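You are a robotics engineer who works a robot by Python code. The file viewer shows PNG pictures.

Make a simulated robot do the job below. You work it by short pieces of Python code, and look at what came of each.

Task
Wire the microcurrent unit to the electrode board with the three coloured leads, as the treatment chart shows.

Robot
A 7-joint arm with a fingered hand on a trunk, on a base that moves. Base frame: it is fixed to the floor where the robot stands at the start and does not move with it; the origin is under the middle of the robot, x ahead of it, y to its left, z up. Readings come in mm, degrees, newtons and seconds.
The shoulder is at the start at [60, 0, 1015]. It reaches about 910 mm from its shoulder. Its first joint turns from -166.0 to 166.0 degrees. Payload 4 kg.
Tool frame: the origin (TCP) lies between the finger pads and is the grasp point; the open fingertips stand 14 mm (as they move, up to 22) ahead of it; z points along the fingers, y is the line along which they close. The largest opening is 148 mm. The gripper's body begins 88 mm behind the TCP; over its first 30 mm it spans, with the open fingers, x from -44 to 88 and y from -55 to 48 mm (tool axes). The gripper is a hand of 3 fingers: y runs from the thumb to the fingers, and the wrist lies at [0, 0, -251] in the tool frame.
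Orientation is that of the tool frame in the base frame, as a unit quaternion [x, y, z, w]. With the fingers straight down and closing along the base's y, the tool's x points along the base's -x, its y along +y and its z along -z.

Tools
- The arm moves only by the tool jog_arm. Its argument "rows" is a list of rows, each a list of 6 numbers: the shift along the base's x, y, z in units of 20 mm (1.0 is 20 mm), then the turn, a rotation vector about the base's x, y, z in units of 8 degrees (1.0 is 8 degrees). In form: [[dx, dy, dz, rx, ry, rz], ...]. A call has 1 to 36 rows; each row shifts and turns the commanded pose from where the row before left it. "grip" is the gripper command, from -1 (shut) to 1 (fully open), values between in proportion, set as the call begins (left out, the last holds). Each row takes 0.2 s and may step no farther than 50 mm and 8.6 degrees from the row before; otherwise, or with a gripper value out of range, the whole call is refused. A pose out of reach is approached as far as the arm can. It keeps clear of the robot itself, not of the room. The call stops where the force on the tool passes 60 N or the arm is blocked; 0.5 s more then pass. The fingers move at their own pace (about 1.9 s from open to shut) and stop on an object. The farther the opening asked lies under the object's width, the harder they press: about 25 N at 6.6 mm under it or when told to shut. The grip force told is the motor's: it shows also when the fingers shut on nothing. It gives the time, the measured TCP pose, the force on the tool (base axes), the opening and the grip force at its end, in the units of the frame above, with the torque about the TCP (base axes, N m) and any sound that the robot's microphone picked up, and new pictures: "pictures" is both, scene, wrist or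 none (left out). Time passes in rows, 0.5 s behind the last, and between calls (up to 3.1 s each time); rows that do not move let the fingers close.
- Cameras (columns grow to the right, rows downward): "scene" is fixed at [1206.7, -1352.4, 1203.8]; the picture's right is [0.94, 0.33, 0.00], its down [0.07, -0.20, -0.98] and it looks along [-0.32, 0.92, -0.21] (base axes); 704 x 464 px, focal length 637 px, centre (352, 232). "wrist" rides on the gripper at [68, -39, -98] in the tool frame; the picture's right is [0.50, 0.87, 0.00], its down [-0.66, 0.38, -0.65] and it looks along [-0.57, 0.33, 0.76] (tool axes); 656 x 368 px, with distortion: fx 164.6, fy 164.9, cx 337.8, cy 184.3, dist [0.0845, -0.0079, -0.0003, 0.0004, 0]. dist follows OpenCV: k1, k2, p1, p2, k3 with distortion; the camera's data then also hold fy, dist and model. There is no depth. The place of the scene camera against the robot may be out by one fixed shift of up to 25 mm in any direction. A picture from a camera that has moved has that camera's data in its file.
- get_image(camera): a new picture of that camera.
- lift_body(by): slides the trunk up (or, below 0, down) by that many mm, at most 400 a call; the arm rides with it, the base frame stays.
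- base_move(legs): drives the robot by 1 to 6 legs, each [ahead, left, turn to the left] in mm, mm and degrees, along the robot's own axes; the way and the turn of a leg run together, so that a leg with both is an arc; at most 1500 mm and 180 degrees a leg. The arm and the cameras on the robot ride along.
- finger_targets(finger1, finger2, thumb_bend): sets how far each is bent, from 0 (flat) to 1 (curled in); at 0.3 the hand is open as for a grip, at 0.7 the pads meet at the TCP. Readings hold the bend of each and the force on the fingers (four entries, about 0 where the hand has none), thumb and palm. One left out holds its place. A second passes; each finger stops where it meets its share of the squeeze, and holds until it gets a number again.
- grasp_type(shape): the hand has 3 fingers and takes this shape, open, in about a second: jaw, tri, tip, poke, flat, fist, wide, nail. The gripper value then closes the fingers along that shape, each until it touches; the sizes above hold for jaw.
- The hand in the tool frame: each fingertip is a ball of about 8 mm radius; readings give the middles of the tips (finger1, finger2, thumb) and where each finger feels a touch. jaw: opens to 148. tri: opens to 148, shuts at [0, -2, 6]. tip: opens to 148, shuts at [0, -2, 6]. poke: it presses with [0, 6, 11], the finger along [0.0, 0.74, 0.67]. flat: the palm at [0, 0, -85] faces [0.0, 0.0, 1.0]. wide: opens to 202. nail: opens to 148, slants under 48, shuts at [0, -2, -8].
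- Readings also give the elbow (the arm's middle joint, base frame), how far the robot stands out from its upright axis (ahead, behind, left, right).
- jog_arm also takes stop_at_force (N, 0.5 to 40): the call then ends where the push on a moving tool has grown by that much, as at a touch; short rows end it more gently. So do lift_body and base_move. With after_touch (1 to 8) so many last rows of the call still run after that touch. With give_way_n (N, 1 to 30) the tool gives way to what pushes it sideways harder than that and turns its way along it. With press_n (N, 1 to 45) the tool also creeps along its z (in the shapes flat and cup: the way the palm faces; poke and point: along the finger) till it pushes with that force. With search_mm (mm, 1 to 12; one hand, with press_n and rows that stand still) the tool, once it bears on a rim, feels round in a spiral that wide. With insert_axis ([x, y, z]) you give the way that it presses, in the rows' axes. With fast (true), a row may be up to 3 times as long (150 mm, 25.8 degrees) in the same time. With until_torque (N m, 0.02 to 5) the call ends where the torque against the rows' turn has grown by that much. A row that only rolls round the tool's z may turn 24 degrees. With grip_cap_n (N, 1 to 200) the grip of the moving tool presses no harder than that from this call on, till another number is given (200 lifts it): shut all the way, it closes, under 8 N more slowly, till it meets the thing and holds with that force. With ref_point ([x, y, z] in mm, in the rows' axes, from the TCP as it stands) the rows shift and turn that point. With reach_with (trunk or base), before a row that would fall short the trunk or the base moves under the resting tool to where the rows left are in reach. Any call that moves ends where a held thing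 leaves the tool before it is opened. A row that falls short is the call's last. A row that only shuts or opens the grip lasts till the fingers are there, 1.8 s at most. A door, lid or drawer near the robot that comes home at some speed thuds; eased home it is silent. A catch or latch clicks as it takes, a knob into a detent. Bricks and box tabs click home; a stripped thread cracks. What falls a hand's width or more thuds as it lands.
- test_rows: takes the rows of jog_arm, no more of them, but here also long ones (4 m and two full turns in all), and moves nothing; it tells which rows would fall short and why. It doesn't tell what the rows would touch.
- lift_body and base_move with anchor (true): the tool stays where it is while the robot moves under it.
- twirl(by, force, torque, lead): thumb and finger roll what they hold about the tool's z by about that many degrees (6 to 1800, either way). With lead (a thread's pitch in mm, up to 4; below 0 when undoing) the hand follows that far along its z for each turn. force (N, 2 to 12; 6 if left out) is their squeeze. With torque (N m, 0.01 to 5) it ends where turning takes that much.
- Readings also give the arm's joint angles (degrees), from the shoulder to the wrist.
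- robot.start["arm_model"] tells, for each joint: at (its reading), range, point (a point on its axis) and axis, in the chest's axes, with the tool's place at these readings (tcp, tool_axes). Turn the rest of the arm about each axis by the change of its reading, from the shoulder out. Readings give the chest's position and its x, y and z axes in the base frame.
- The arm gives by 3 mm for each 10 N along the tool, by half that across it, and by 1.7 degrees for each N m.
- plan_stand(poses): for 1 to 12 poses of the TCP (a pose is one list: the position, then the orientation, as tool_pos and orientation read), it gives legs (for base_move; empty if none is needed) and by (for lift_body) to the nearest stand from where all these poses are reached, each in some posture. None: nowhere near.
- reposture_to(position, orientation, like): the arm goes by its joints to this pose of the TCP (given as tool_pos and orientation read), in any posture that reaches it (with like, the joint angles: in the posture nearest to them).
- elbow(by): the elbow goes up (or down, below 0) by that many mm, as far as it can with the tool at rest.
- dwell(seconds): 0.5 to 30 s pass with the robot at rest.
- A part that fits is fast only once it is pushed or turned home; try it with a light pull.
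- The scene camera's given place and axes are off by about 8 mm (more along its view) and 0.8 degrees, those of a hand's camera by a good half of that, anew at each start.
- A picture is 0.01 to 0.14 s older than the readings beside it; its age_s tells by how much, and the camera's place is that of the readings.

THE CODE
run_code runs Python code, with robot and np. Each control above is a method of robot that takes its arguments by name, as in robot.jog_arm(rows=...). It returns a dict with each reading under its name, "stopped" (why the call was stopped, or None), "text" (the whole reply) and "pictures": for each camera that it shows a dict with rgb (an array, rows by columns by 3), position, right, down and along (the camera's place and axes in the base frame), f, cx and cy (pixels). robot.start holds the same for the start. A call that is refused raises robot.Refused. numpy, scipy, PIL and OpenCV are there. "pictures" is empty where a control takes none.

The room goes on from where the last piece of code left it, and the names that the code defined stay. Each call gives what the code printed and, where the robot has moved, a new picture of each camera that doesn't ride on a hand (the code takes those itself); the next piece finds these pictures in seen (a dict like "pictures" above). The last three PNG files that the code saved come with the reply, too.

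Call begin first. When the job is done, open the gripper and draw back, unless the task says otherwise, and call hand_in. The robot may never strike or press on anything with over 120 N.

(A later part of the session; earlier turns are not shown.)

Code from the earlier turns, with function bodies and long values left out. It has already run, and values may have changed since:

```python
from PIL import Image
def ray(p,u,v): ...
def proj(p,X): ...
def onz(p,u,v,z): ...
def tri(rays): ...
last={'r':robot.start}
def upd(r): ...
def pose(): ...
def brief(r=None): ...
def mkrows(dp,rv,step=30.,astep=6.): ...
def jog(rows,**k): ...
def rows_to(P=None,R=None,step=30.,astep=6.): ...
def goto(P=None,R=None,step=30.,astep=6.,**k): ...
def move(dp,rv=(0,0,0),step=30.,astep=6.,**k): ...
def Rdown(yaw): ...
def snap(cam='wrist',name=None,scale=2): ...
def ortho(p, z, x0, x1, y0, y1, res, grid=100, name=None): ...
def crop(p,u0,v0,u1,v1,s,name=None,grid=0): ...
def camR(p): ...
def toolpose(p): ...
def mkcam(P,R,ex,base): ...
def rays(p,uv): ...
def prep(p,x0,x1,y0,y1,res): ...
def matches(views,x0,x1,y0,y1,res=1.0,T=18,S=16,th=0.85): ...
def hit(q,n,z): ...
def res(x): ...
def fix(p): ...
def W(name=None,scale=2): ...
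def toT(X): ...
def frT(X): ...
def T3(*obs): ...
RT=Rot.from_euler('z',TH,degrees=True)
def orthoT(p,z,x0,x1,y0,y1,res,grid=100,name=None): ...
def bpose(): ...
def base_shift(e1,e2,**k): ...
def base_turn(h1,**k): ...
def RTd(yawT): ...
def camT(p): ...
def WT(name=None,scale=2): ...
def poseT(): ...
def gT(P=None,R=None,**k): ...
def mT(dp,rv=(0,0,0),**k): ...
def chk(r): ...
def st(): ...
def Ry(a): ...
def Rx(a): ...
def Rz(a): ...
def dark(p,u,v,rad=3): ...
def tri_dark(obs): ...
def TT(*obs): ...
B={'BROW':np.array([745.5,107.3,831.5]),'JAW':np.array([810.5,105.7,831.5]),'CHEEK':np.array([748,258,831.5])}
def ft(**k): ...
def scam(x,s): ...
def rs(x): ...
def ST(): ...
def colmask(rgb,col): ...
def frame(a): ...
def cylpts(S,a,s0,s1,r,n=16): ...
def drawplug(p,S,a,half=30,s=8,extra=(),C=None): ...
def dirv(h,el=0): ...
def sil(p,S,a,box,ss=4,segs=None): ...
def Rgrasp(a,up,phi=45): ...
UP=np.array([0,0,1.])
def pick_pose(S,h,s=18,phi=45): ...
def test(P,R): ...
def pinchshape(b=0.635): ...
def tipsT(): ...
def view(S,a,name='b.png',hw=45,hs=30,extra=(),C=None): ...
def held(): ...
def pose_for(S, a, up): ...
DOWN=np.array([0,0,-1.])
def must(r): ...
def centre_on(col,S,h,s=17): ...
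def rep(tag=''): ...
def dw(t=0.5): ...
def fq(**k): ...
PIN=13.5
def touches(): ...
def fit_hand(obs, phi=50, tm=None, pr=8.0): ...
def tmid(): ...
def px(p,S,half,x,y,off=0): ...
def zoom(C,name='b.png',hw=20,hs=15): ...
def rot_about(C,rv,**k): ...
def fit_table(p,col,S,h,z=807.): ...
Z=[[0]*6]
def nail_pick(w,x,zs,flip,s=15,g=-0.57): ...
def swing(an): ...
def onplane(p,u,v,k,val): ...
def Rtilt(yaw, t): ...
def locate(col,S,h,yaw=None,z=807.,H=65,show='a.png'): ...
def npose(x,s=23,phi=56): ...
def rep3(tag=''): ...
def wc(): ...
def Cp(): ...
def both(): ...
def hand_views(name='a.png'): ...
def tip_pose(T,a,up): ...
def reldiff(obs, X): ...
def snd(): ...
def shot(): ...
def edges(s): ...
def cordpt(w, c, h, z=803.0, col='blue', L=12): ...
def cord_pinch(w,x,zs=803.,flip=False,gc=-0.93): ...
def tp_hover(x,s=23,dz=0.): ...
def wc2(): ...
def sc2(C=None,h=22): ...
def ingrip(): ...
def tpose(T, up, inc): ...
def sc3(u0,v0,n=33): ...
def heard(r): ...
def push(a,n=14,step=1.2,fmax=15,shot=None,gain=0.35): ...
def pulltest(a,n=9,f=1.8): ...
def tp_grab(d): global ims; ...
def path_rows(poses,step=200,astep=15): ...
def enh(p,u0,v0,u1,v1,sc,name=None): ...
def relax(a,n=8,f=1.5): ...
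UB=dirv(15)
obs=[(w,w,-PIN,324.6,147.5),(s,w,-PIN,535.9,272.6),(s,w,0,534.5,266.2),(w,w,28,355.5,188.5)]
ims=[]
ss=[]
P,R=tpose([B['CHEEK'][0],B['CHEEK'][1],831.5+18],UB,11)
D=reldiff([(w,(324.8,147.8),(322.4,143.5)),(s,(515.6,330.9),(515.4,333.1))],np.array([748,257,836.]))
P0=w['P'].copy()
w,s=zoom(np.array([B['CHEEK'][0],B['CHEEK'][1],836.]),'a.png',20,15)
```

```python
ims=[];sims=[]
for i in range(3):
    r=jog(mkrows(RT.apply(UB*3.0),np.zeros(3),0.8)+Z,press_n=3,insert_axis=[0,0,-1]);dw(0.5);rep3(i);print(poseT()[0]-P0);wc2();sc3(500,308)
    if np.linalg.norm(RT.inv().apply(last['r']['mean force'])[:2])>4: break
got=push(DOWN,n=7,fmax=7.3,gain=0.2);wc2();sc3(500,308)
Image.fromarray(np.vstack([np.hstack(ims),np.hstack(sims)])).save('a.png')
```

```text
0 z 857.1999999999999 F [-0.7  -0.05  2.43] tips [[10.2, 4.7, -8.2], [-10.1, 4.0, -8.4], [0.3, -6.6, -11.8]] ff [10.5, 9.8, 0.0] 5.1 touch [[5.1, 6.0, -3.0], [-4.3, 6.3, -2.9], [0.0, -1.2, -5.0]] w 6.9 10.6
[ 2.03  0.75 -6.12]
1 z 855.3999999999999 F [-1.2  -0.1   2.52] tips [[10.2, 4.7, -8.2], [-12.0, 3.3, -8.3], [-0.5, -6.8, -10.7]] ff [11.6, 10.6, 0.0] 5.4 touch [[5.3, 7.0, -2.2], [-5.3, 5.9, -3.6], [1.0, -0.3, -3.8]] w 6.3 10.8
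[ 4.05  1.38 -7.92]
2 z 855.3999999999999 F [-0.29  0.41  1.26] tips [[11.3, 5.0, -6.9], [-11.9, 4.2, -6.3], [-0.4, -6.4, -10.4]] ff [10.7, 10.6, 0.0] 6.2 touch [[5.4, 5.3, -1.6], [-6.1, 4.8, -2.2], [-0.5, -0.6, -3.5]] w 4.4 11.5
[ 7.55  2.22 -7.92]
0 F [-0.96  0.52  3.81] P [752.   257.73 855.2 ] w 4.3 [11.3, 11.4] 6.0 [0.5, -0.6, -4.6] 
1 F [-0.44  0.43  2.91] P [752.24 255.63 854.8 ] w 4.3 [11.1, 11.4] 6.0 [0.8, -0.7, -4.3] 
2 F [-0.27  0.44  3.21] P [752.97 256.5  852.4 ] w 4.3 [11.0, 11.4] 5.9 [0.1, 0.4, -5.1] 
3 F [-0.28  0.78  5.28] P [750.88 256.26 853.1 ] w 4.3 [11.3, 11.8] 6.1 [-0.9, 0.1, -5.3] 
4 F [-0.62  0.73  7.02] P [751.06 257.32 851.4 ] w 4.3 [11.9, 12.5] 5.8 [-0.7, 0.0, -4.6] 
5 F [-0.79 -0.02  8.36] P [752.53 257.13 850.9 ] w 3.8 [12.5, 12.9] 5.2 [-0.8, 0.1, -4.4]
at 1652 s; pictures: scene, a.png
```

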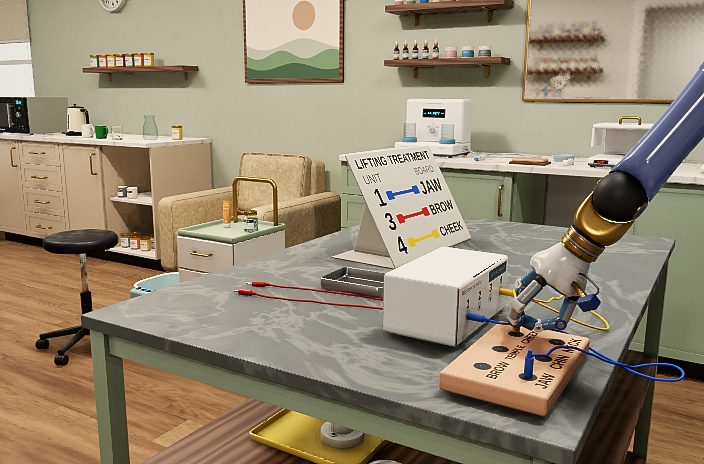

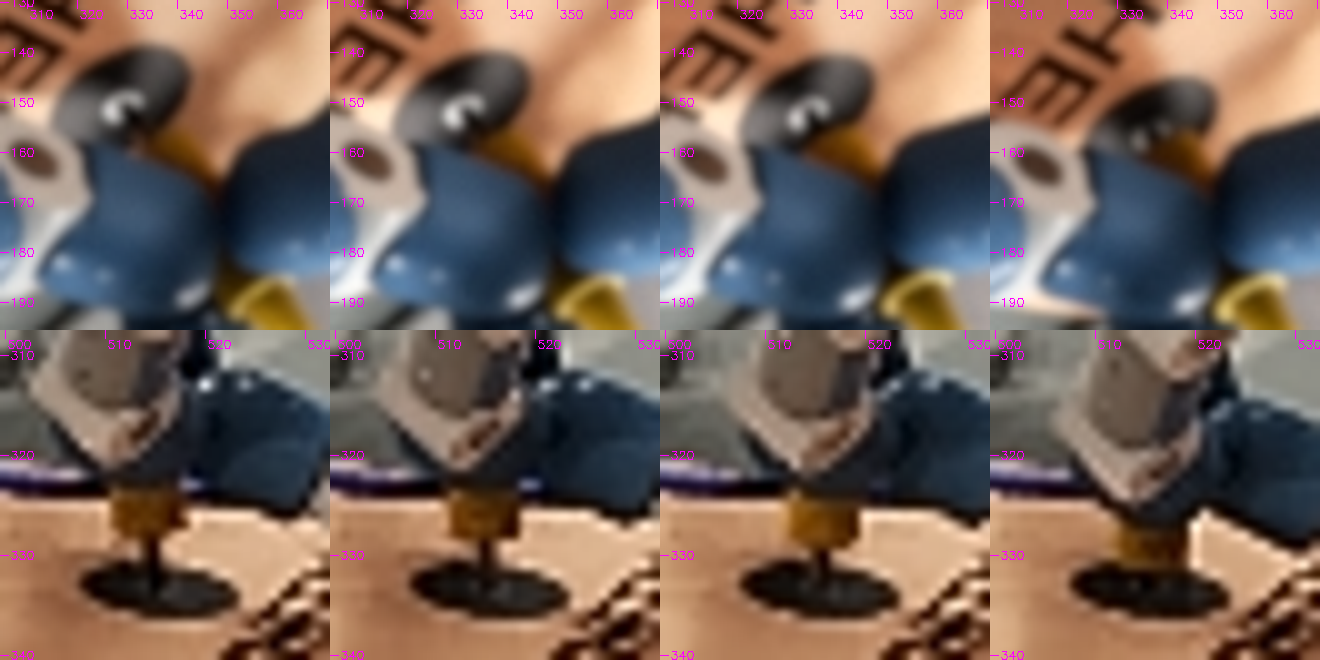

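```python
ims=[];sims=[]
relax(DOWN)
jog(Z*6,grip=-0.88);jog(mkrows(RT.apply(UP*3),np.zeros(3),1)+Z*2,grip=-0.8);dw(0.5);rep3('open');wc2();sc3(500,308)
w=WT();dd=np.array([749.5,257.2,859.])-w['P'];print(dd)
must(jog(mkrows(RT.apply(dd),np.zeros(3),1.5)+Z*2,grip=-0.76));dw(0.5);rep3('back');w=wc2();s=sc3(500,308);print(w['P'])
view(np.array([748.5,257.1,837.]),DOWN,'b.png',36,24)
Image.fromarray(np.vstack([np.hstack(ims),np.hstack(sims)])).save('a.png')
```

```text
relaxed z 851.2999999999998 F [-0.72  0.18  1.28] tips [[11.3, 5.0, -6.4], [-11.9, 4.2, -6.3], [0.5, -6.1, -11.4]] ff [11.2, 10.7, 0.0] 5.5 touch [[5.3, 7.0, -1.3], [-6.1, 4.6, -0.8], [-1.4, 0.6, -3.9]] w 3.6 10.7
open z 856.0999999999999 F [ 0.41 -0.   -0.03] tips [[13.4, 7.8, -7.7], [-14.9, 6.8, -8.2], [0.5, -15.6, -8.2]] ff [0.4, 0.4, 0.0] 0.0 touch [[5.3, 8.4, -8.0], [-6.0, 6.7, -6.1], None] w 14.9 0.1
[-1.46 -0.35  4.  ]
back z 858.3999999999999 F [ 0.02 -0.37 -0.18] tips [[14.4, 9.2, -7.9], [-13.7, 7.7, -7.6], [0.1, -17.2, -7.6]] ff [0.0, 0.0, 0.0] 0.1 touch None w 17.0 0.2
[750.59 257.78 858.12]
at 1659 s; pictures: scene, b.png, a.png
```

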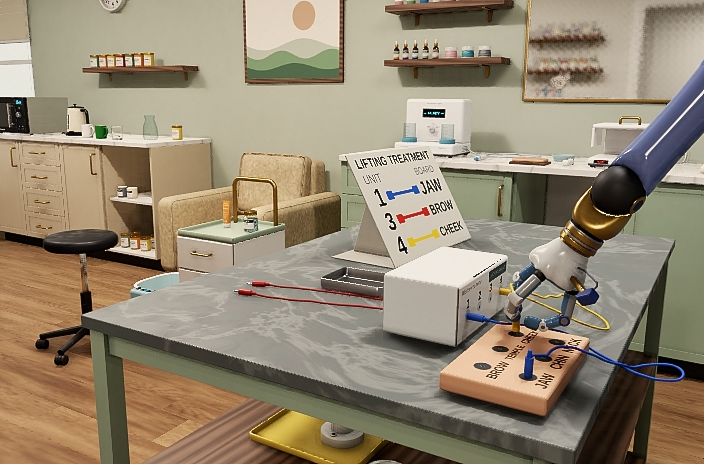

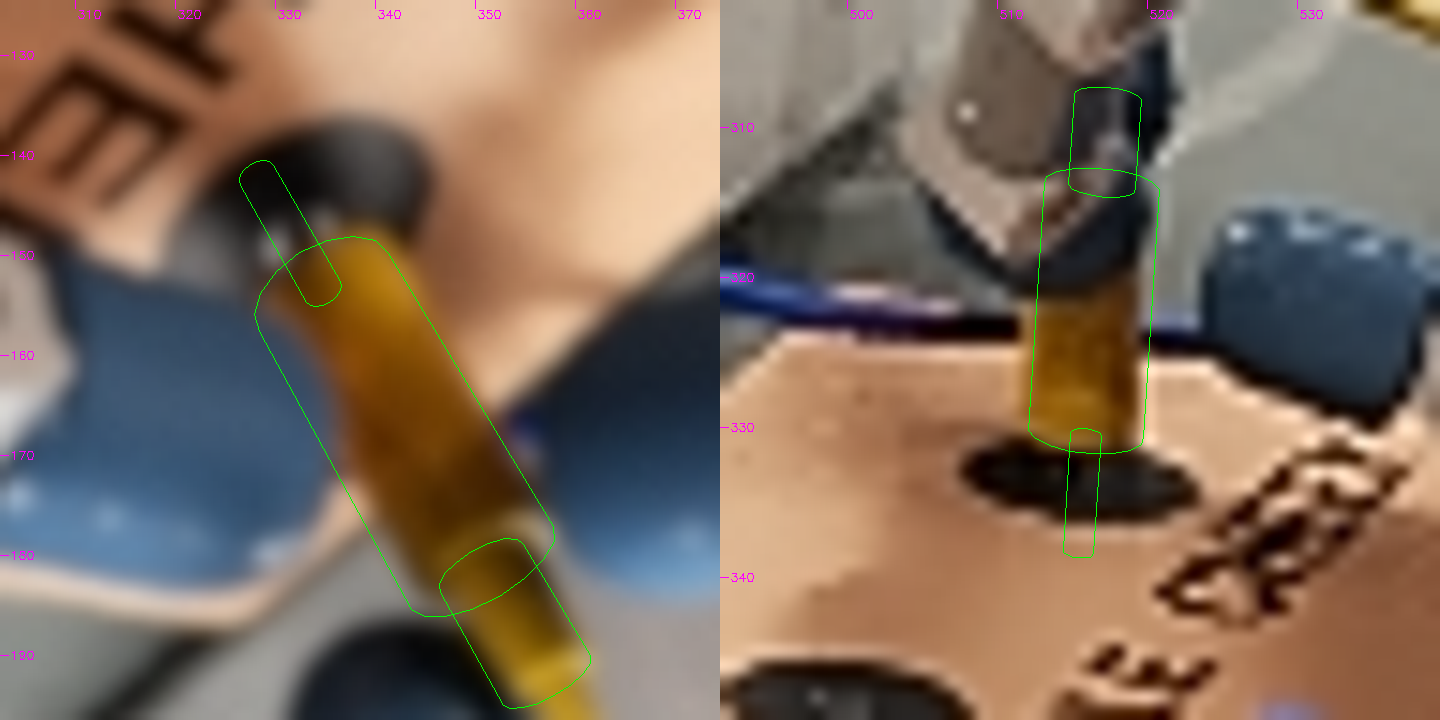

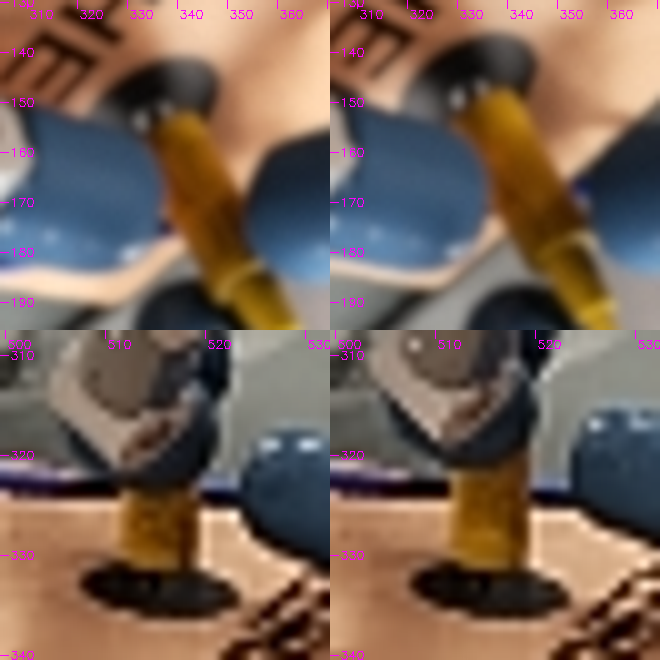

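```python
ims=[];sims=[]
must(mT([-2.2,-0.6,0.3],step=1.5))
jog(Z*5,grip=-0.84,grip_cap_n=5);dw(0.5);rep3('c1')
jog(Z*6,grip=-1,grip_cap_n=8);dw(0.8);rep3('c2');wc2();sc3(500,308)
jog(Z*2,grip=-1,grip_cap_n=11)
got=push(DOWN,fmax=15,shot=lambda:(wc2(),sc3(500,308)))
Image.fromarray(np.vstack([np.hstack(ims[:1]+ims[-3:]),np.hstack(sims[:1]+sims[-3:])])).save('a.png')
```

```text
c1 z 858.9999999999999 F [ 0.05 -0.04 -0.08] tips [[11.7, 7.5, -8.7], [-11.7, 7.3, -8.8], [0.1, -13.9, -7.9]] ff [0.1, 0.0, 0.0] 0.0 touch None w 12.4 0.1
c2 z 859.6999999999999 F [1.16 0.2  2.79] tips [[10.7, 6.0, -8.1], [-10.4, 5.6, -7.2], [0.3, -9.7, -7.3]] ff [5.5, 5.1, 0.0] 5.1 touch [[5.9, 4.2, -1.3], [-4.9, 4.0, -2.4], [1.2, -5.4, -0.5]] w 5.9 5.5
0 F [1.91 0.57 6.61] P [748.73 256.73 859.4 ] w 5.8 [8.5, 9.2] 7.6 [-0.6, -6.3, -1.2] 
1 F [1.52 1.09 9.21] P [748.39 256.45 858.6 ] w 5.3 [12.9, 13.2] 10.0 [-0.5, -5.2, -1.3] 
2 F [0.85 0.53 9.12] P [749.21 256.42 858.7 ] w 4.7 [12.9, 14.2] 8.1 [-0.8, -4.0, -1.8] 
3 F [ 0.56 -0.16 11.62] P [749.7  256.52 858.2 ] w 5.4 [15.4, 15.2] 9.4 [0.1, -3.6, -2.8] 
   ! heard: snap
4 F [-0.01  0.62  8.89] P [750.96 256.38 854.4 ] w 5.2 [14.4, 14.6] 9.0 [0.3, -2.6, -3.0] SNAP
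at 1671 s; pictures: scene, a.png
```

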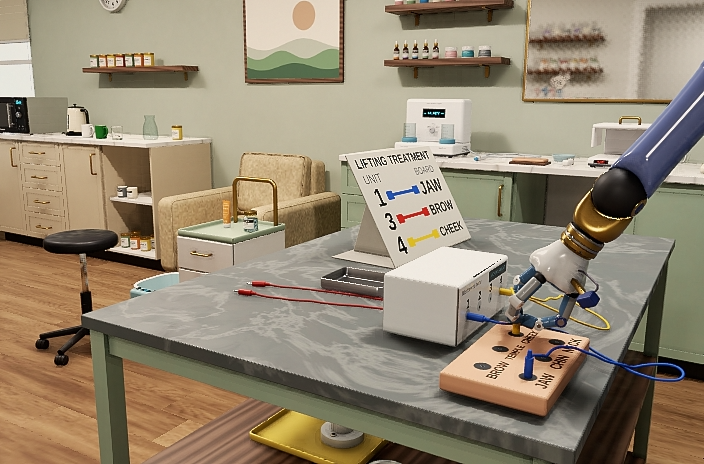

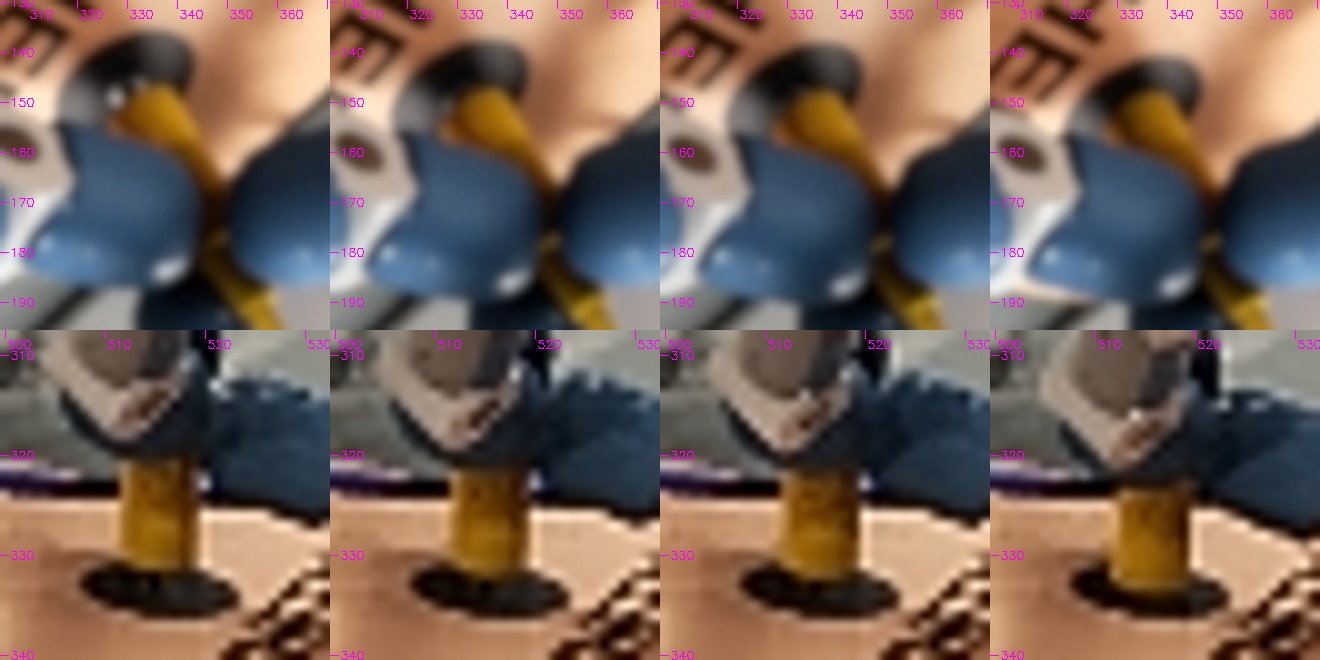

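```python
ims=[];sims=[]
push(DOWN,n=2,fmax=11.5);wc2();sc3(500,308)
pulltest(DOWN,n=8);wc2();sc3(500,308)
jog(Z*5,grip=-0.86);must(mT([0,0,3],step=1.5));jog(Z*4,grip=-0.68);dw(0.5);rep3('open');wc2();sc3(500,308)
must(mT([0,0,20],step=2,stop_at_force=2));rep3()
Image.fromarray(np.vstack([np.hstack(ims),np.hstack(sims)])).save('a.png')
w=WT('b.png');s=ST();crop(s,470,230,630,350,8,'c.png',10);
```

```text
0 F [ 1.43 -0.58  9.38] P [750.43 255.96 853.5 ] w 5.5 [14.9, 14.5] 10.3 [0.1, -2.7, -3.4] 
1 F [-0.76  0.33 10.1 ] P [750.65 255.91 853.5 ] w 5.4 [14.7, 14.8] 8.2 [0.0, -2.9, -2.3] 
0 [1.93 0.02 7.06] [750.45 255.87 853.6 ]
1 [1.19 0.84 4.17] [750.45 255.87 853.7 ]
2 [ 1.69  1.6  -0.12] [751.45 257.92 855.6 ]
3 [1.21 0.39 0.24] [750.75 257.36 856.7 ]
4 [ 1.77  0.5  -0.08] [750.45 257.3  857.1 ]
5 [ 0.93  0.12 -0.11] [748.68 256.51 858.9 ]
6 [ 1.29  0.12 -5.79] [748.58 256.49 859.3 ]
open z 864.7999999999998 F [-0.41 -0.07  0.13] tips [[17.1, 10.3, -7.5], [-17.2, 10.3, -7.4], [-0.4, -20.0, -8.2]] ff [0.1, 0.0, 0.1] 0.0 touch None w 23.5 0.1
 z 883.3999999999999 F [ 0.25  0.26 -0.4 ] tips [[17.1, 10.3, -7.5], [-17.2, 10.3, -7.4], [-0.4, -20.0, -8.2]] ff [0.0, 0.1, 0.0] 0.0 touch None w 23.4 0.2
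at 1688 s; pictures: scene, a.png, b.png, c.png
```

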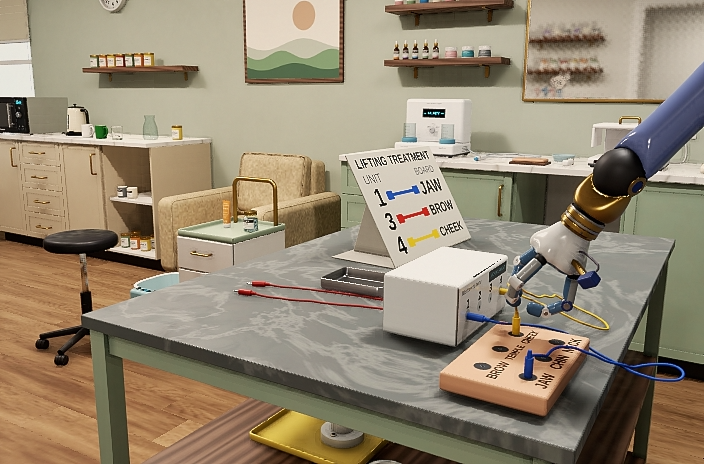

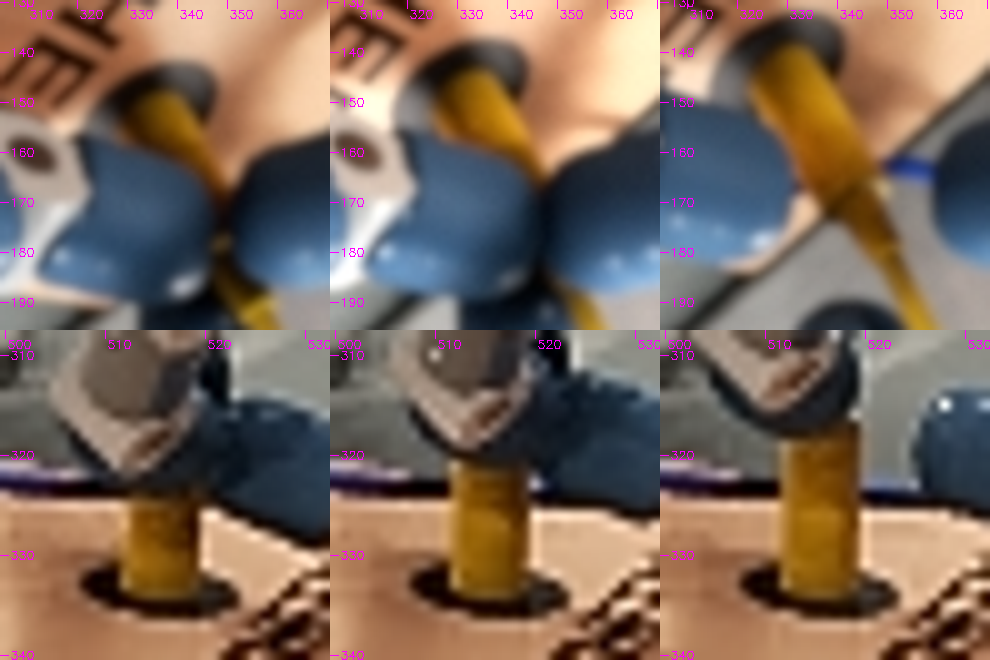

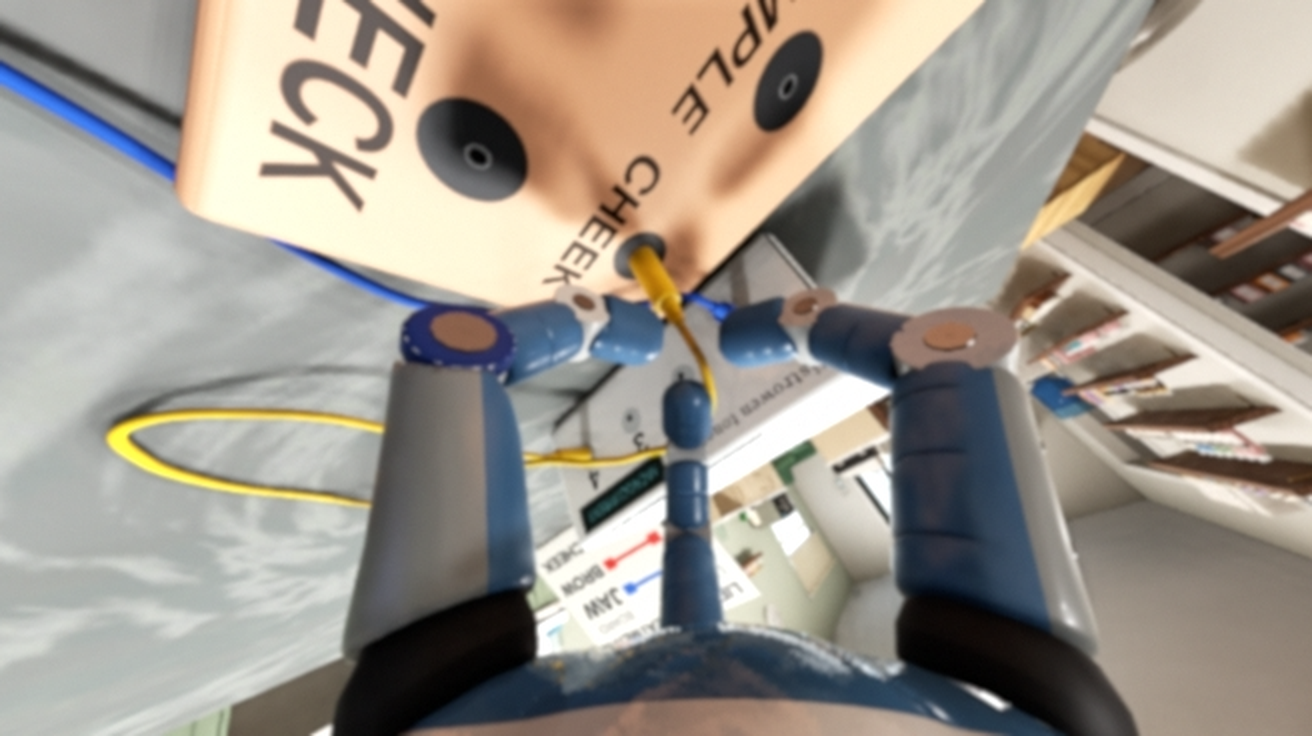

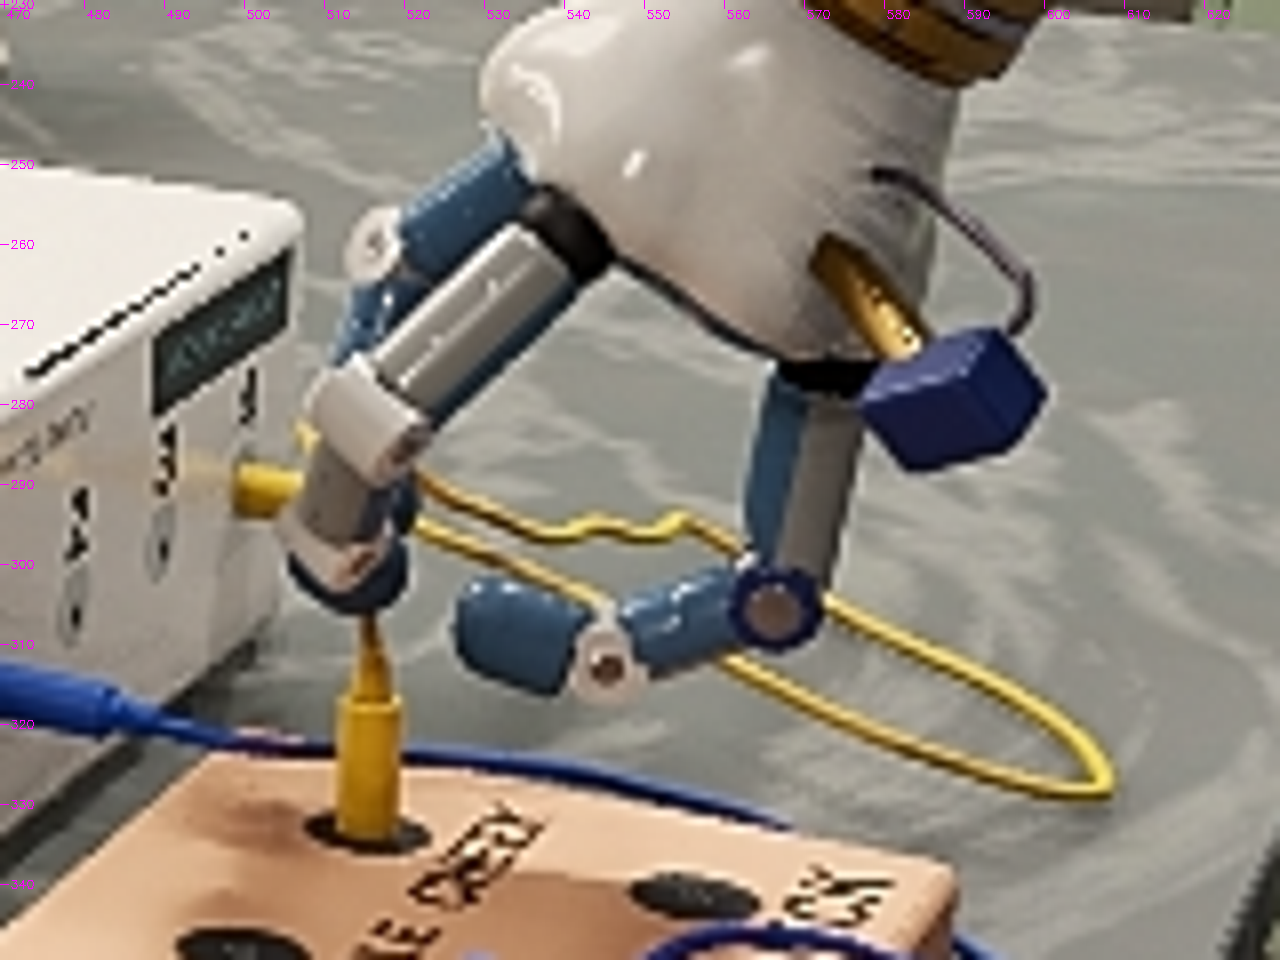

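```python
must(mT([15,0,40],step=3,stop_at_force=2));must(mT([15,0,60],step=8))
must(gT([790,380,1010],Rdown(-90),step=12,astep=6));upd(robot.grasp_type(shape='wide'));dw();st()
w=WT('b.png');s=ST();crop(s,430,250,690,420,5,'c.png',10)
ortho(w,830,620,920,180,620,0.5,20,'a.png');
```

```text
P [ 791.8  381.2 1010.1] z [-0. -0. -1.] F [ 0.15  0.26 -0.14] w 199.7 gf 0.1 J [24.6, 12.9, 28.8, 94.4, -6.1, 74.2, 5.7]
at 1697 s; pictures: scene, b.png, c.png, a.png
```

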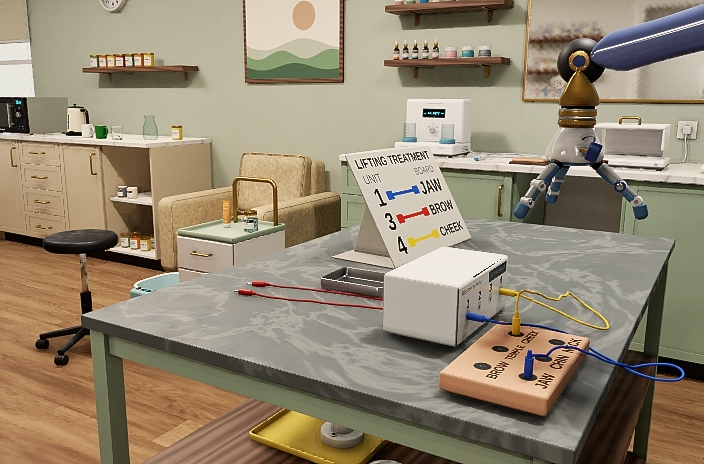

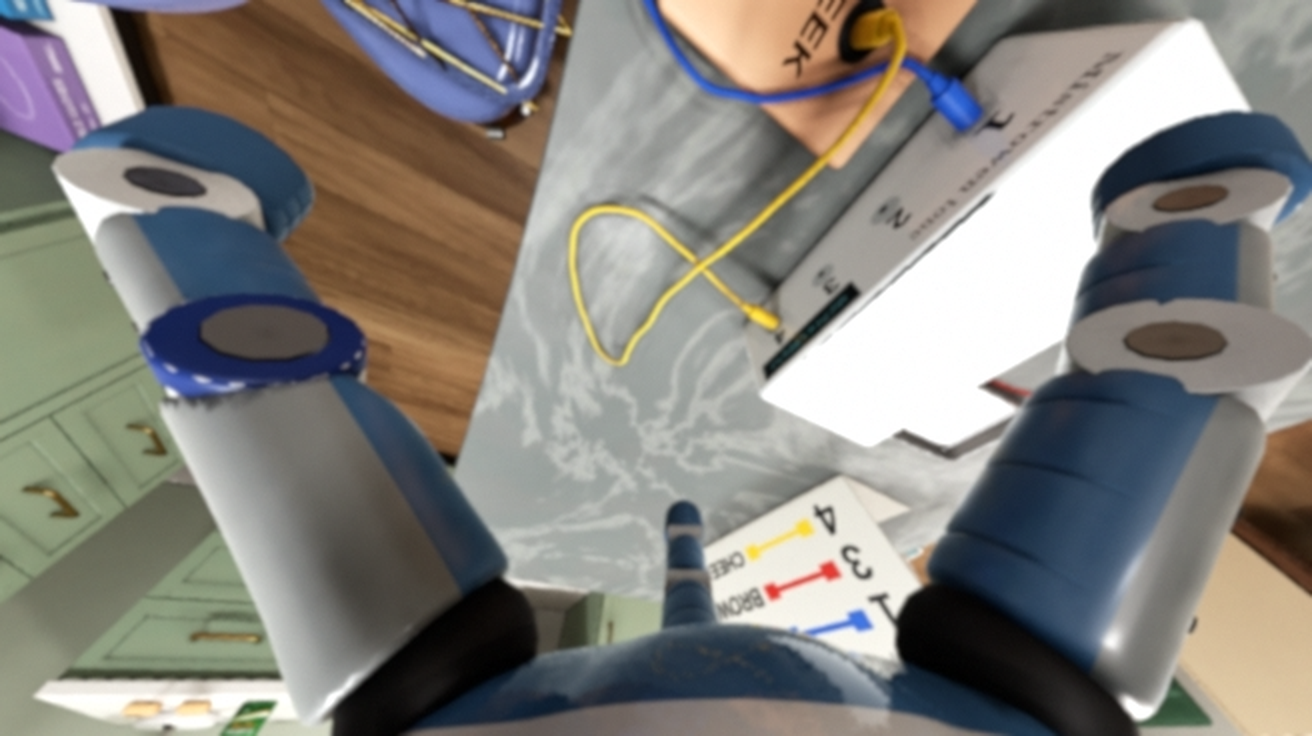

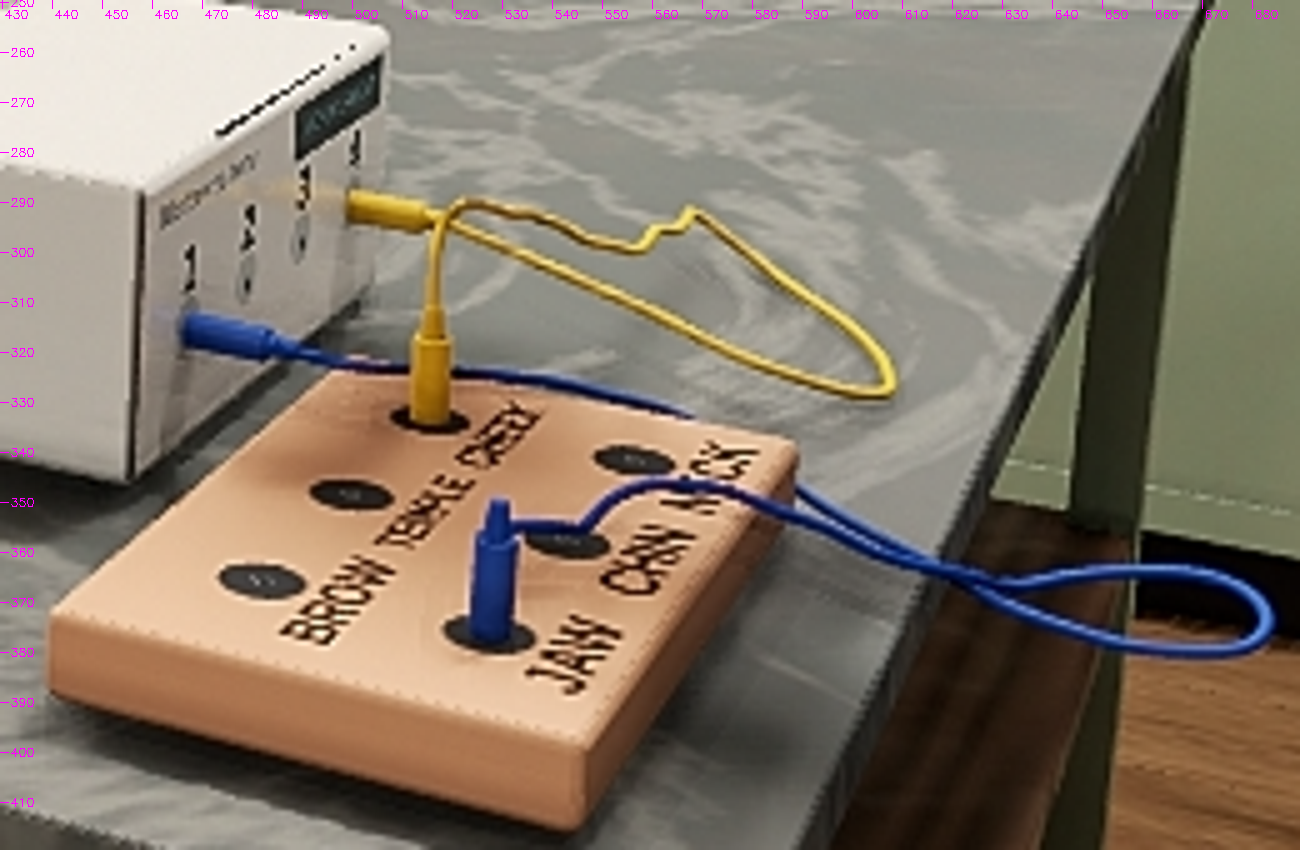

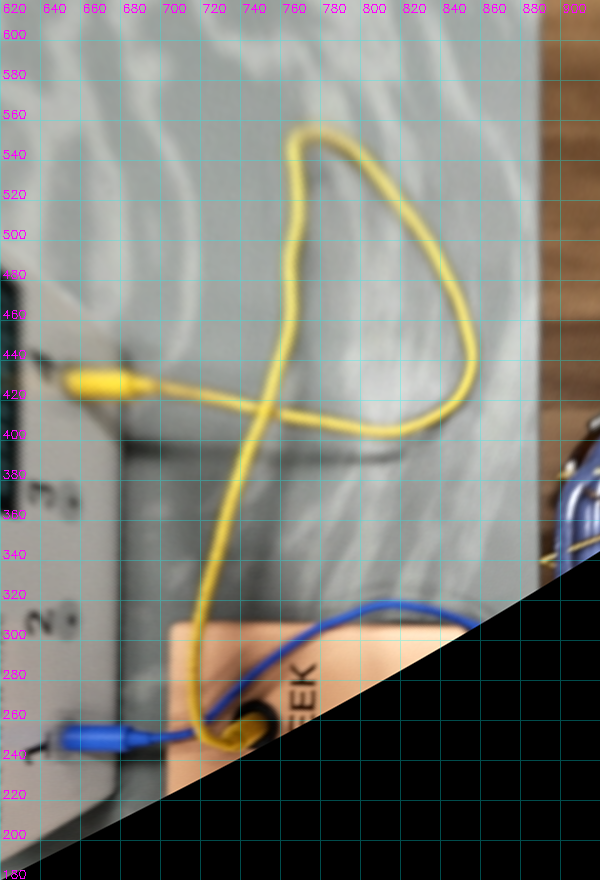

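```python
upd(robot.grasp_type(shape='nail'));jog(Z*8,grip=-0.5)
must(gT([860,383,1050],Rdown(-90),step=12));st()
must(base_shift(1300,60));must(base_turn(136))
for p in [(1290,-40),(1245,-150),(1165,-248),(1030,-370),(850,-420)]: must(base_shift(*p))
must(base_turn(90));must(base_shift(500,-375));st()
```

```text
P [ 858.11  381.39 1049.  ] z [ 0.  0. -1.] F [-0.42  0.52 -0.1 ] w 37.0 gf 0.1 J [27.7, -0.8, 27.1, 102.3, 0.3, 78.4, 0.3]
base (array([1301.13,   63.76]), np.float64(180.474316022272)) None [465.0, 319.0, 318.0, 319.0]
base (array([1300.99,   63.42]), np.float64(135.3817723589492)) None [466.0, 329.0, 323.0, 328.0]
base (array([1290.84,  -37.9 ]), np.float64(135.45646794421455)) None [466.0, 314.0, 318.0, 314.0]
base (array([1243.51, -150.5 ]), np.float64(135.45646794421455)) None [466.0, 336.0, 318.0, 318.0]
base (array([1166.27, -247.89]), np.float64(135.45646794421455)) None [465.0, 327.0, 318.0, 284.0]
base (array([1027.64, -371.  ]), np.float64(135.17998711410385)) None [466.0, 329.0, 318.0, 323.0]
base (array([ 849.5 , -418.89]), np.float64(135.2784806941351)) None [465.0, 343.0, 317.0, 311.0]
base (array([ 850.57, -419.58]), np.float64(90.08212688754296)) None [466.0, 333.0, 325.0, 289.0]
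base (array([ 502.81, -374.09]), np.float64(89.6719327216885)) None [466.0, 331.0, 319.0, 324.0]
P [ 506.32   41.83 1048.5 ] z [ 0. -0. -1.] F [ 0.09  0.53 -0.4 ] w 37.0 gf 0.0 J [27.7, -0.7, 27.1, 102.2, 0.3, 78.5, 0.3]
at 1723 s; pictures: scene
```

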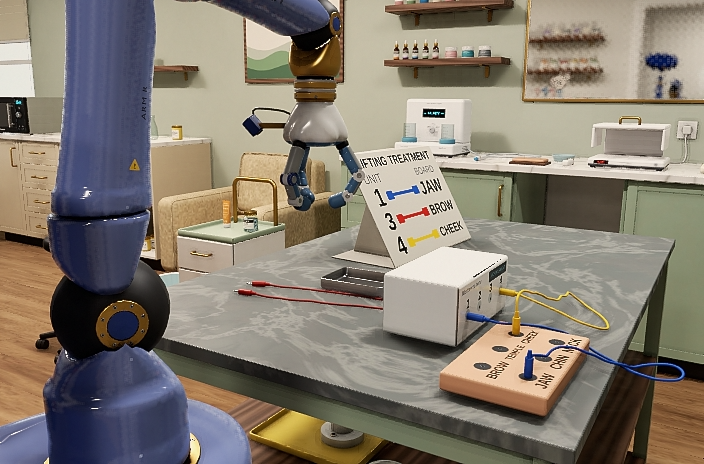

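```python
must(base_shift(330,-368))
upd(robot.grasp_type(shape='wide'))
must(gT([290,240,960],Rdown(100),step=12,astep=6));dw();st()
w=WT('b.png');ortho(w,805,100,580,160,520,0.4,20,'a.png');
```

```text
base (array([ 329.53, -367.37]), np.float64(89.6719327216885)) None [465.0, 333.0, 317.0, 327.0]
P [290.68 241.56 958.8 ] z [-0.  0. -1.] F [-0.45  0.01  0.11] w 201.3 gf 0.0 J [4.7, 36.3, 15.8, 67.1, -9.3, 77.7, 89.8]
at 1730 s; pictures: scene, b.png, a.png
```

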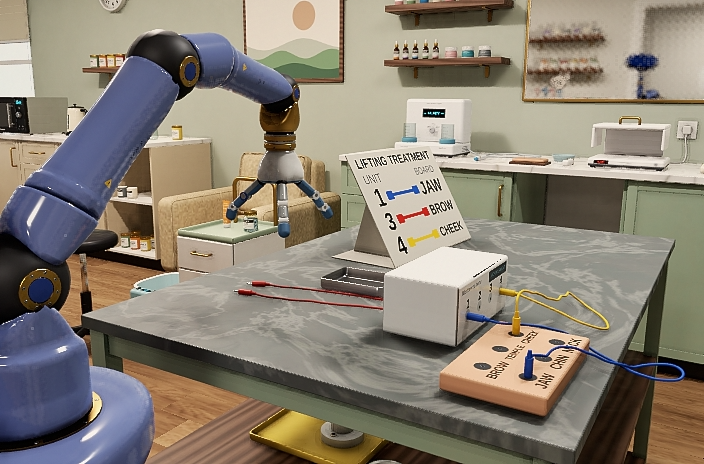

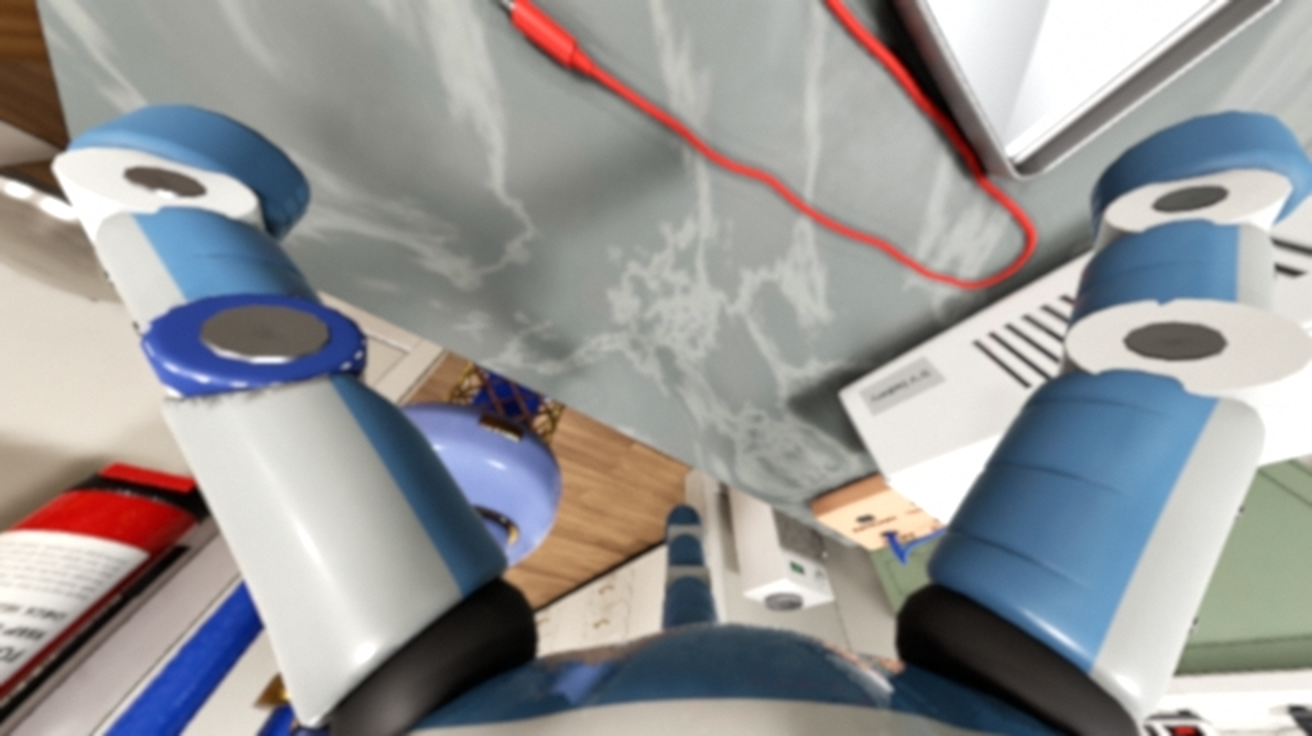

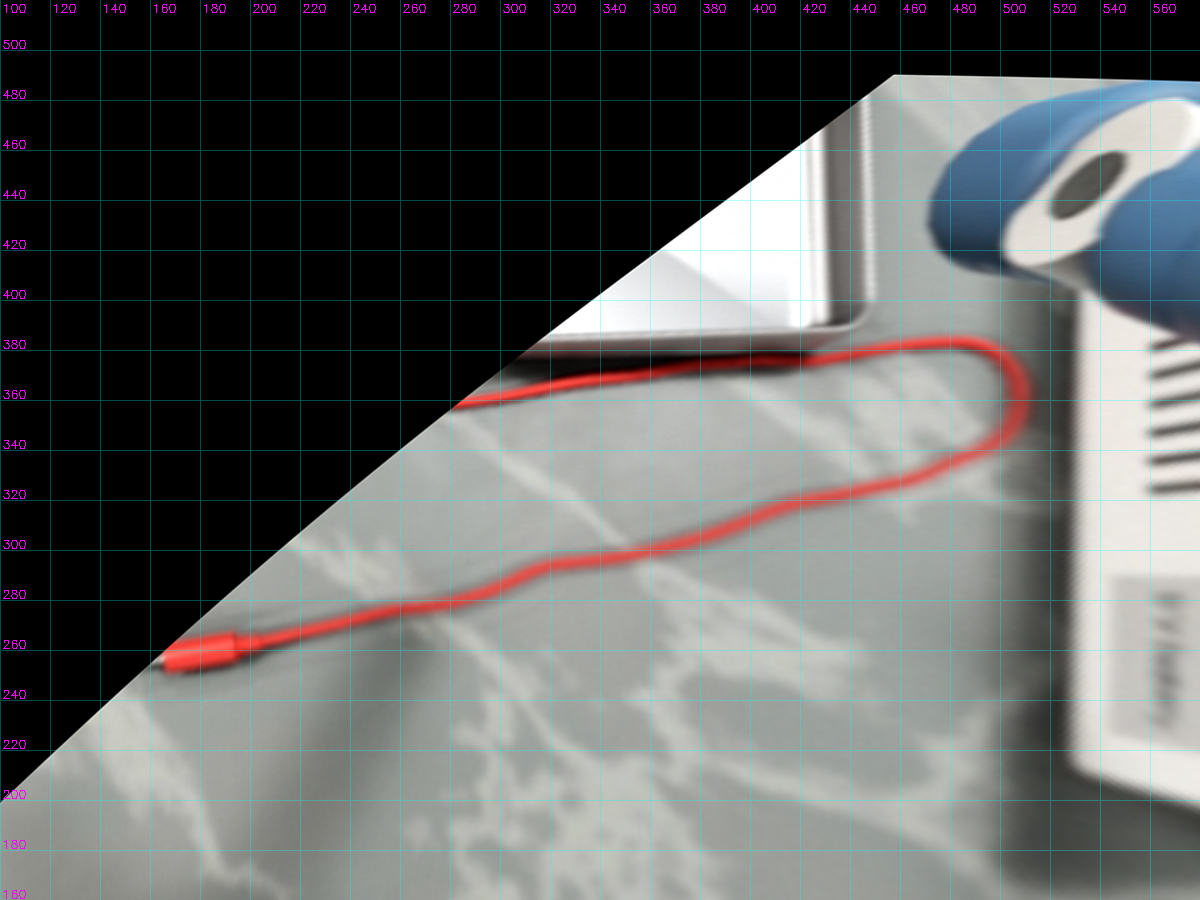

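```python
x=locate('red',(166,256),189,yaw=99);st();w=WT('c.png')
Pp,Rp=npose(x,s=20);test(Pp,Rp)
w,d=tp_hover(x,s=20)
```

```text
plug [167.41 256.17 190.29]
P [179.77 257.35 872.1 ] z [ 0.01  0.   -1.  ] F [-0.03  0.33 -0.19] w 201.3 gf 0.0 J [-7.1, 46.8, 15.7, 64.1, -12.5, 70.5, 103.0]
every row is in reach
fingertips at the last pose, as now bent (base frame): [[646.0, -121.0, 785.0], [641.0, -312.0, 785.0], [509.0, -212.0, 879.0]]
P [176.76 258.55 824.3 ] z [-0.55 -0.1  -0.83] F [-0.16 -0.14 -0.03] w 23.5 gf 0.0 J [14.3, 57.8, 31.2, 65.9, 8.7, 64.8, 79.8]
d [ -0.56  -1.8  -19.54]
at 1742 s; pictures: scene, a.png, c.png, b.png
```

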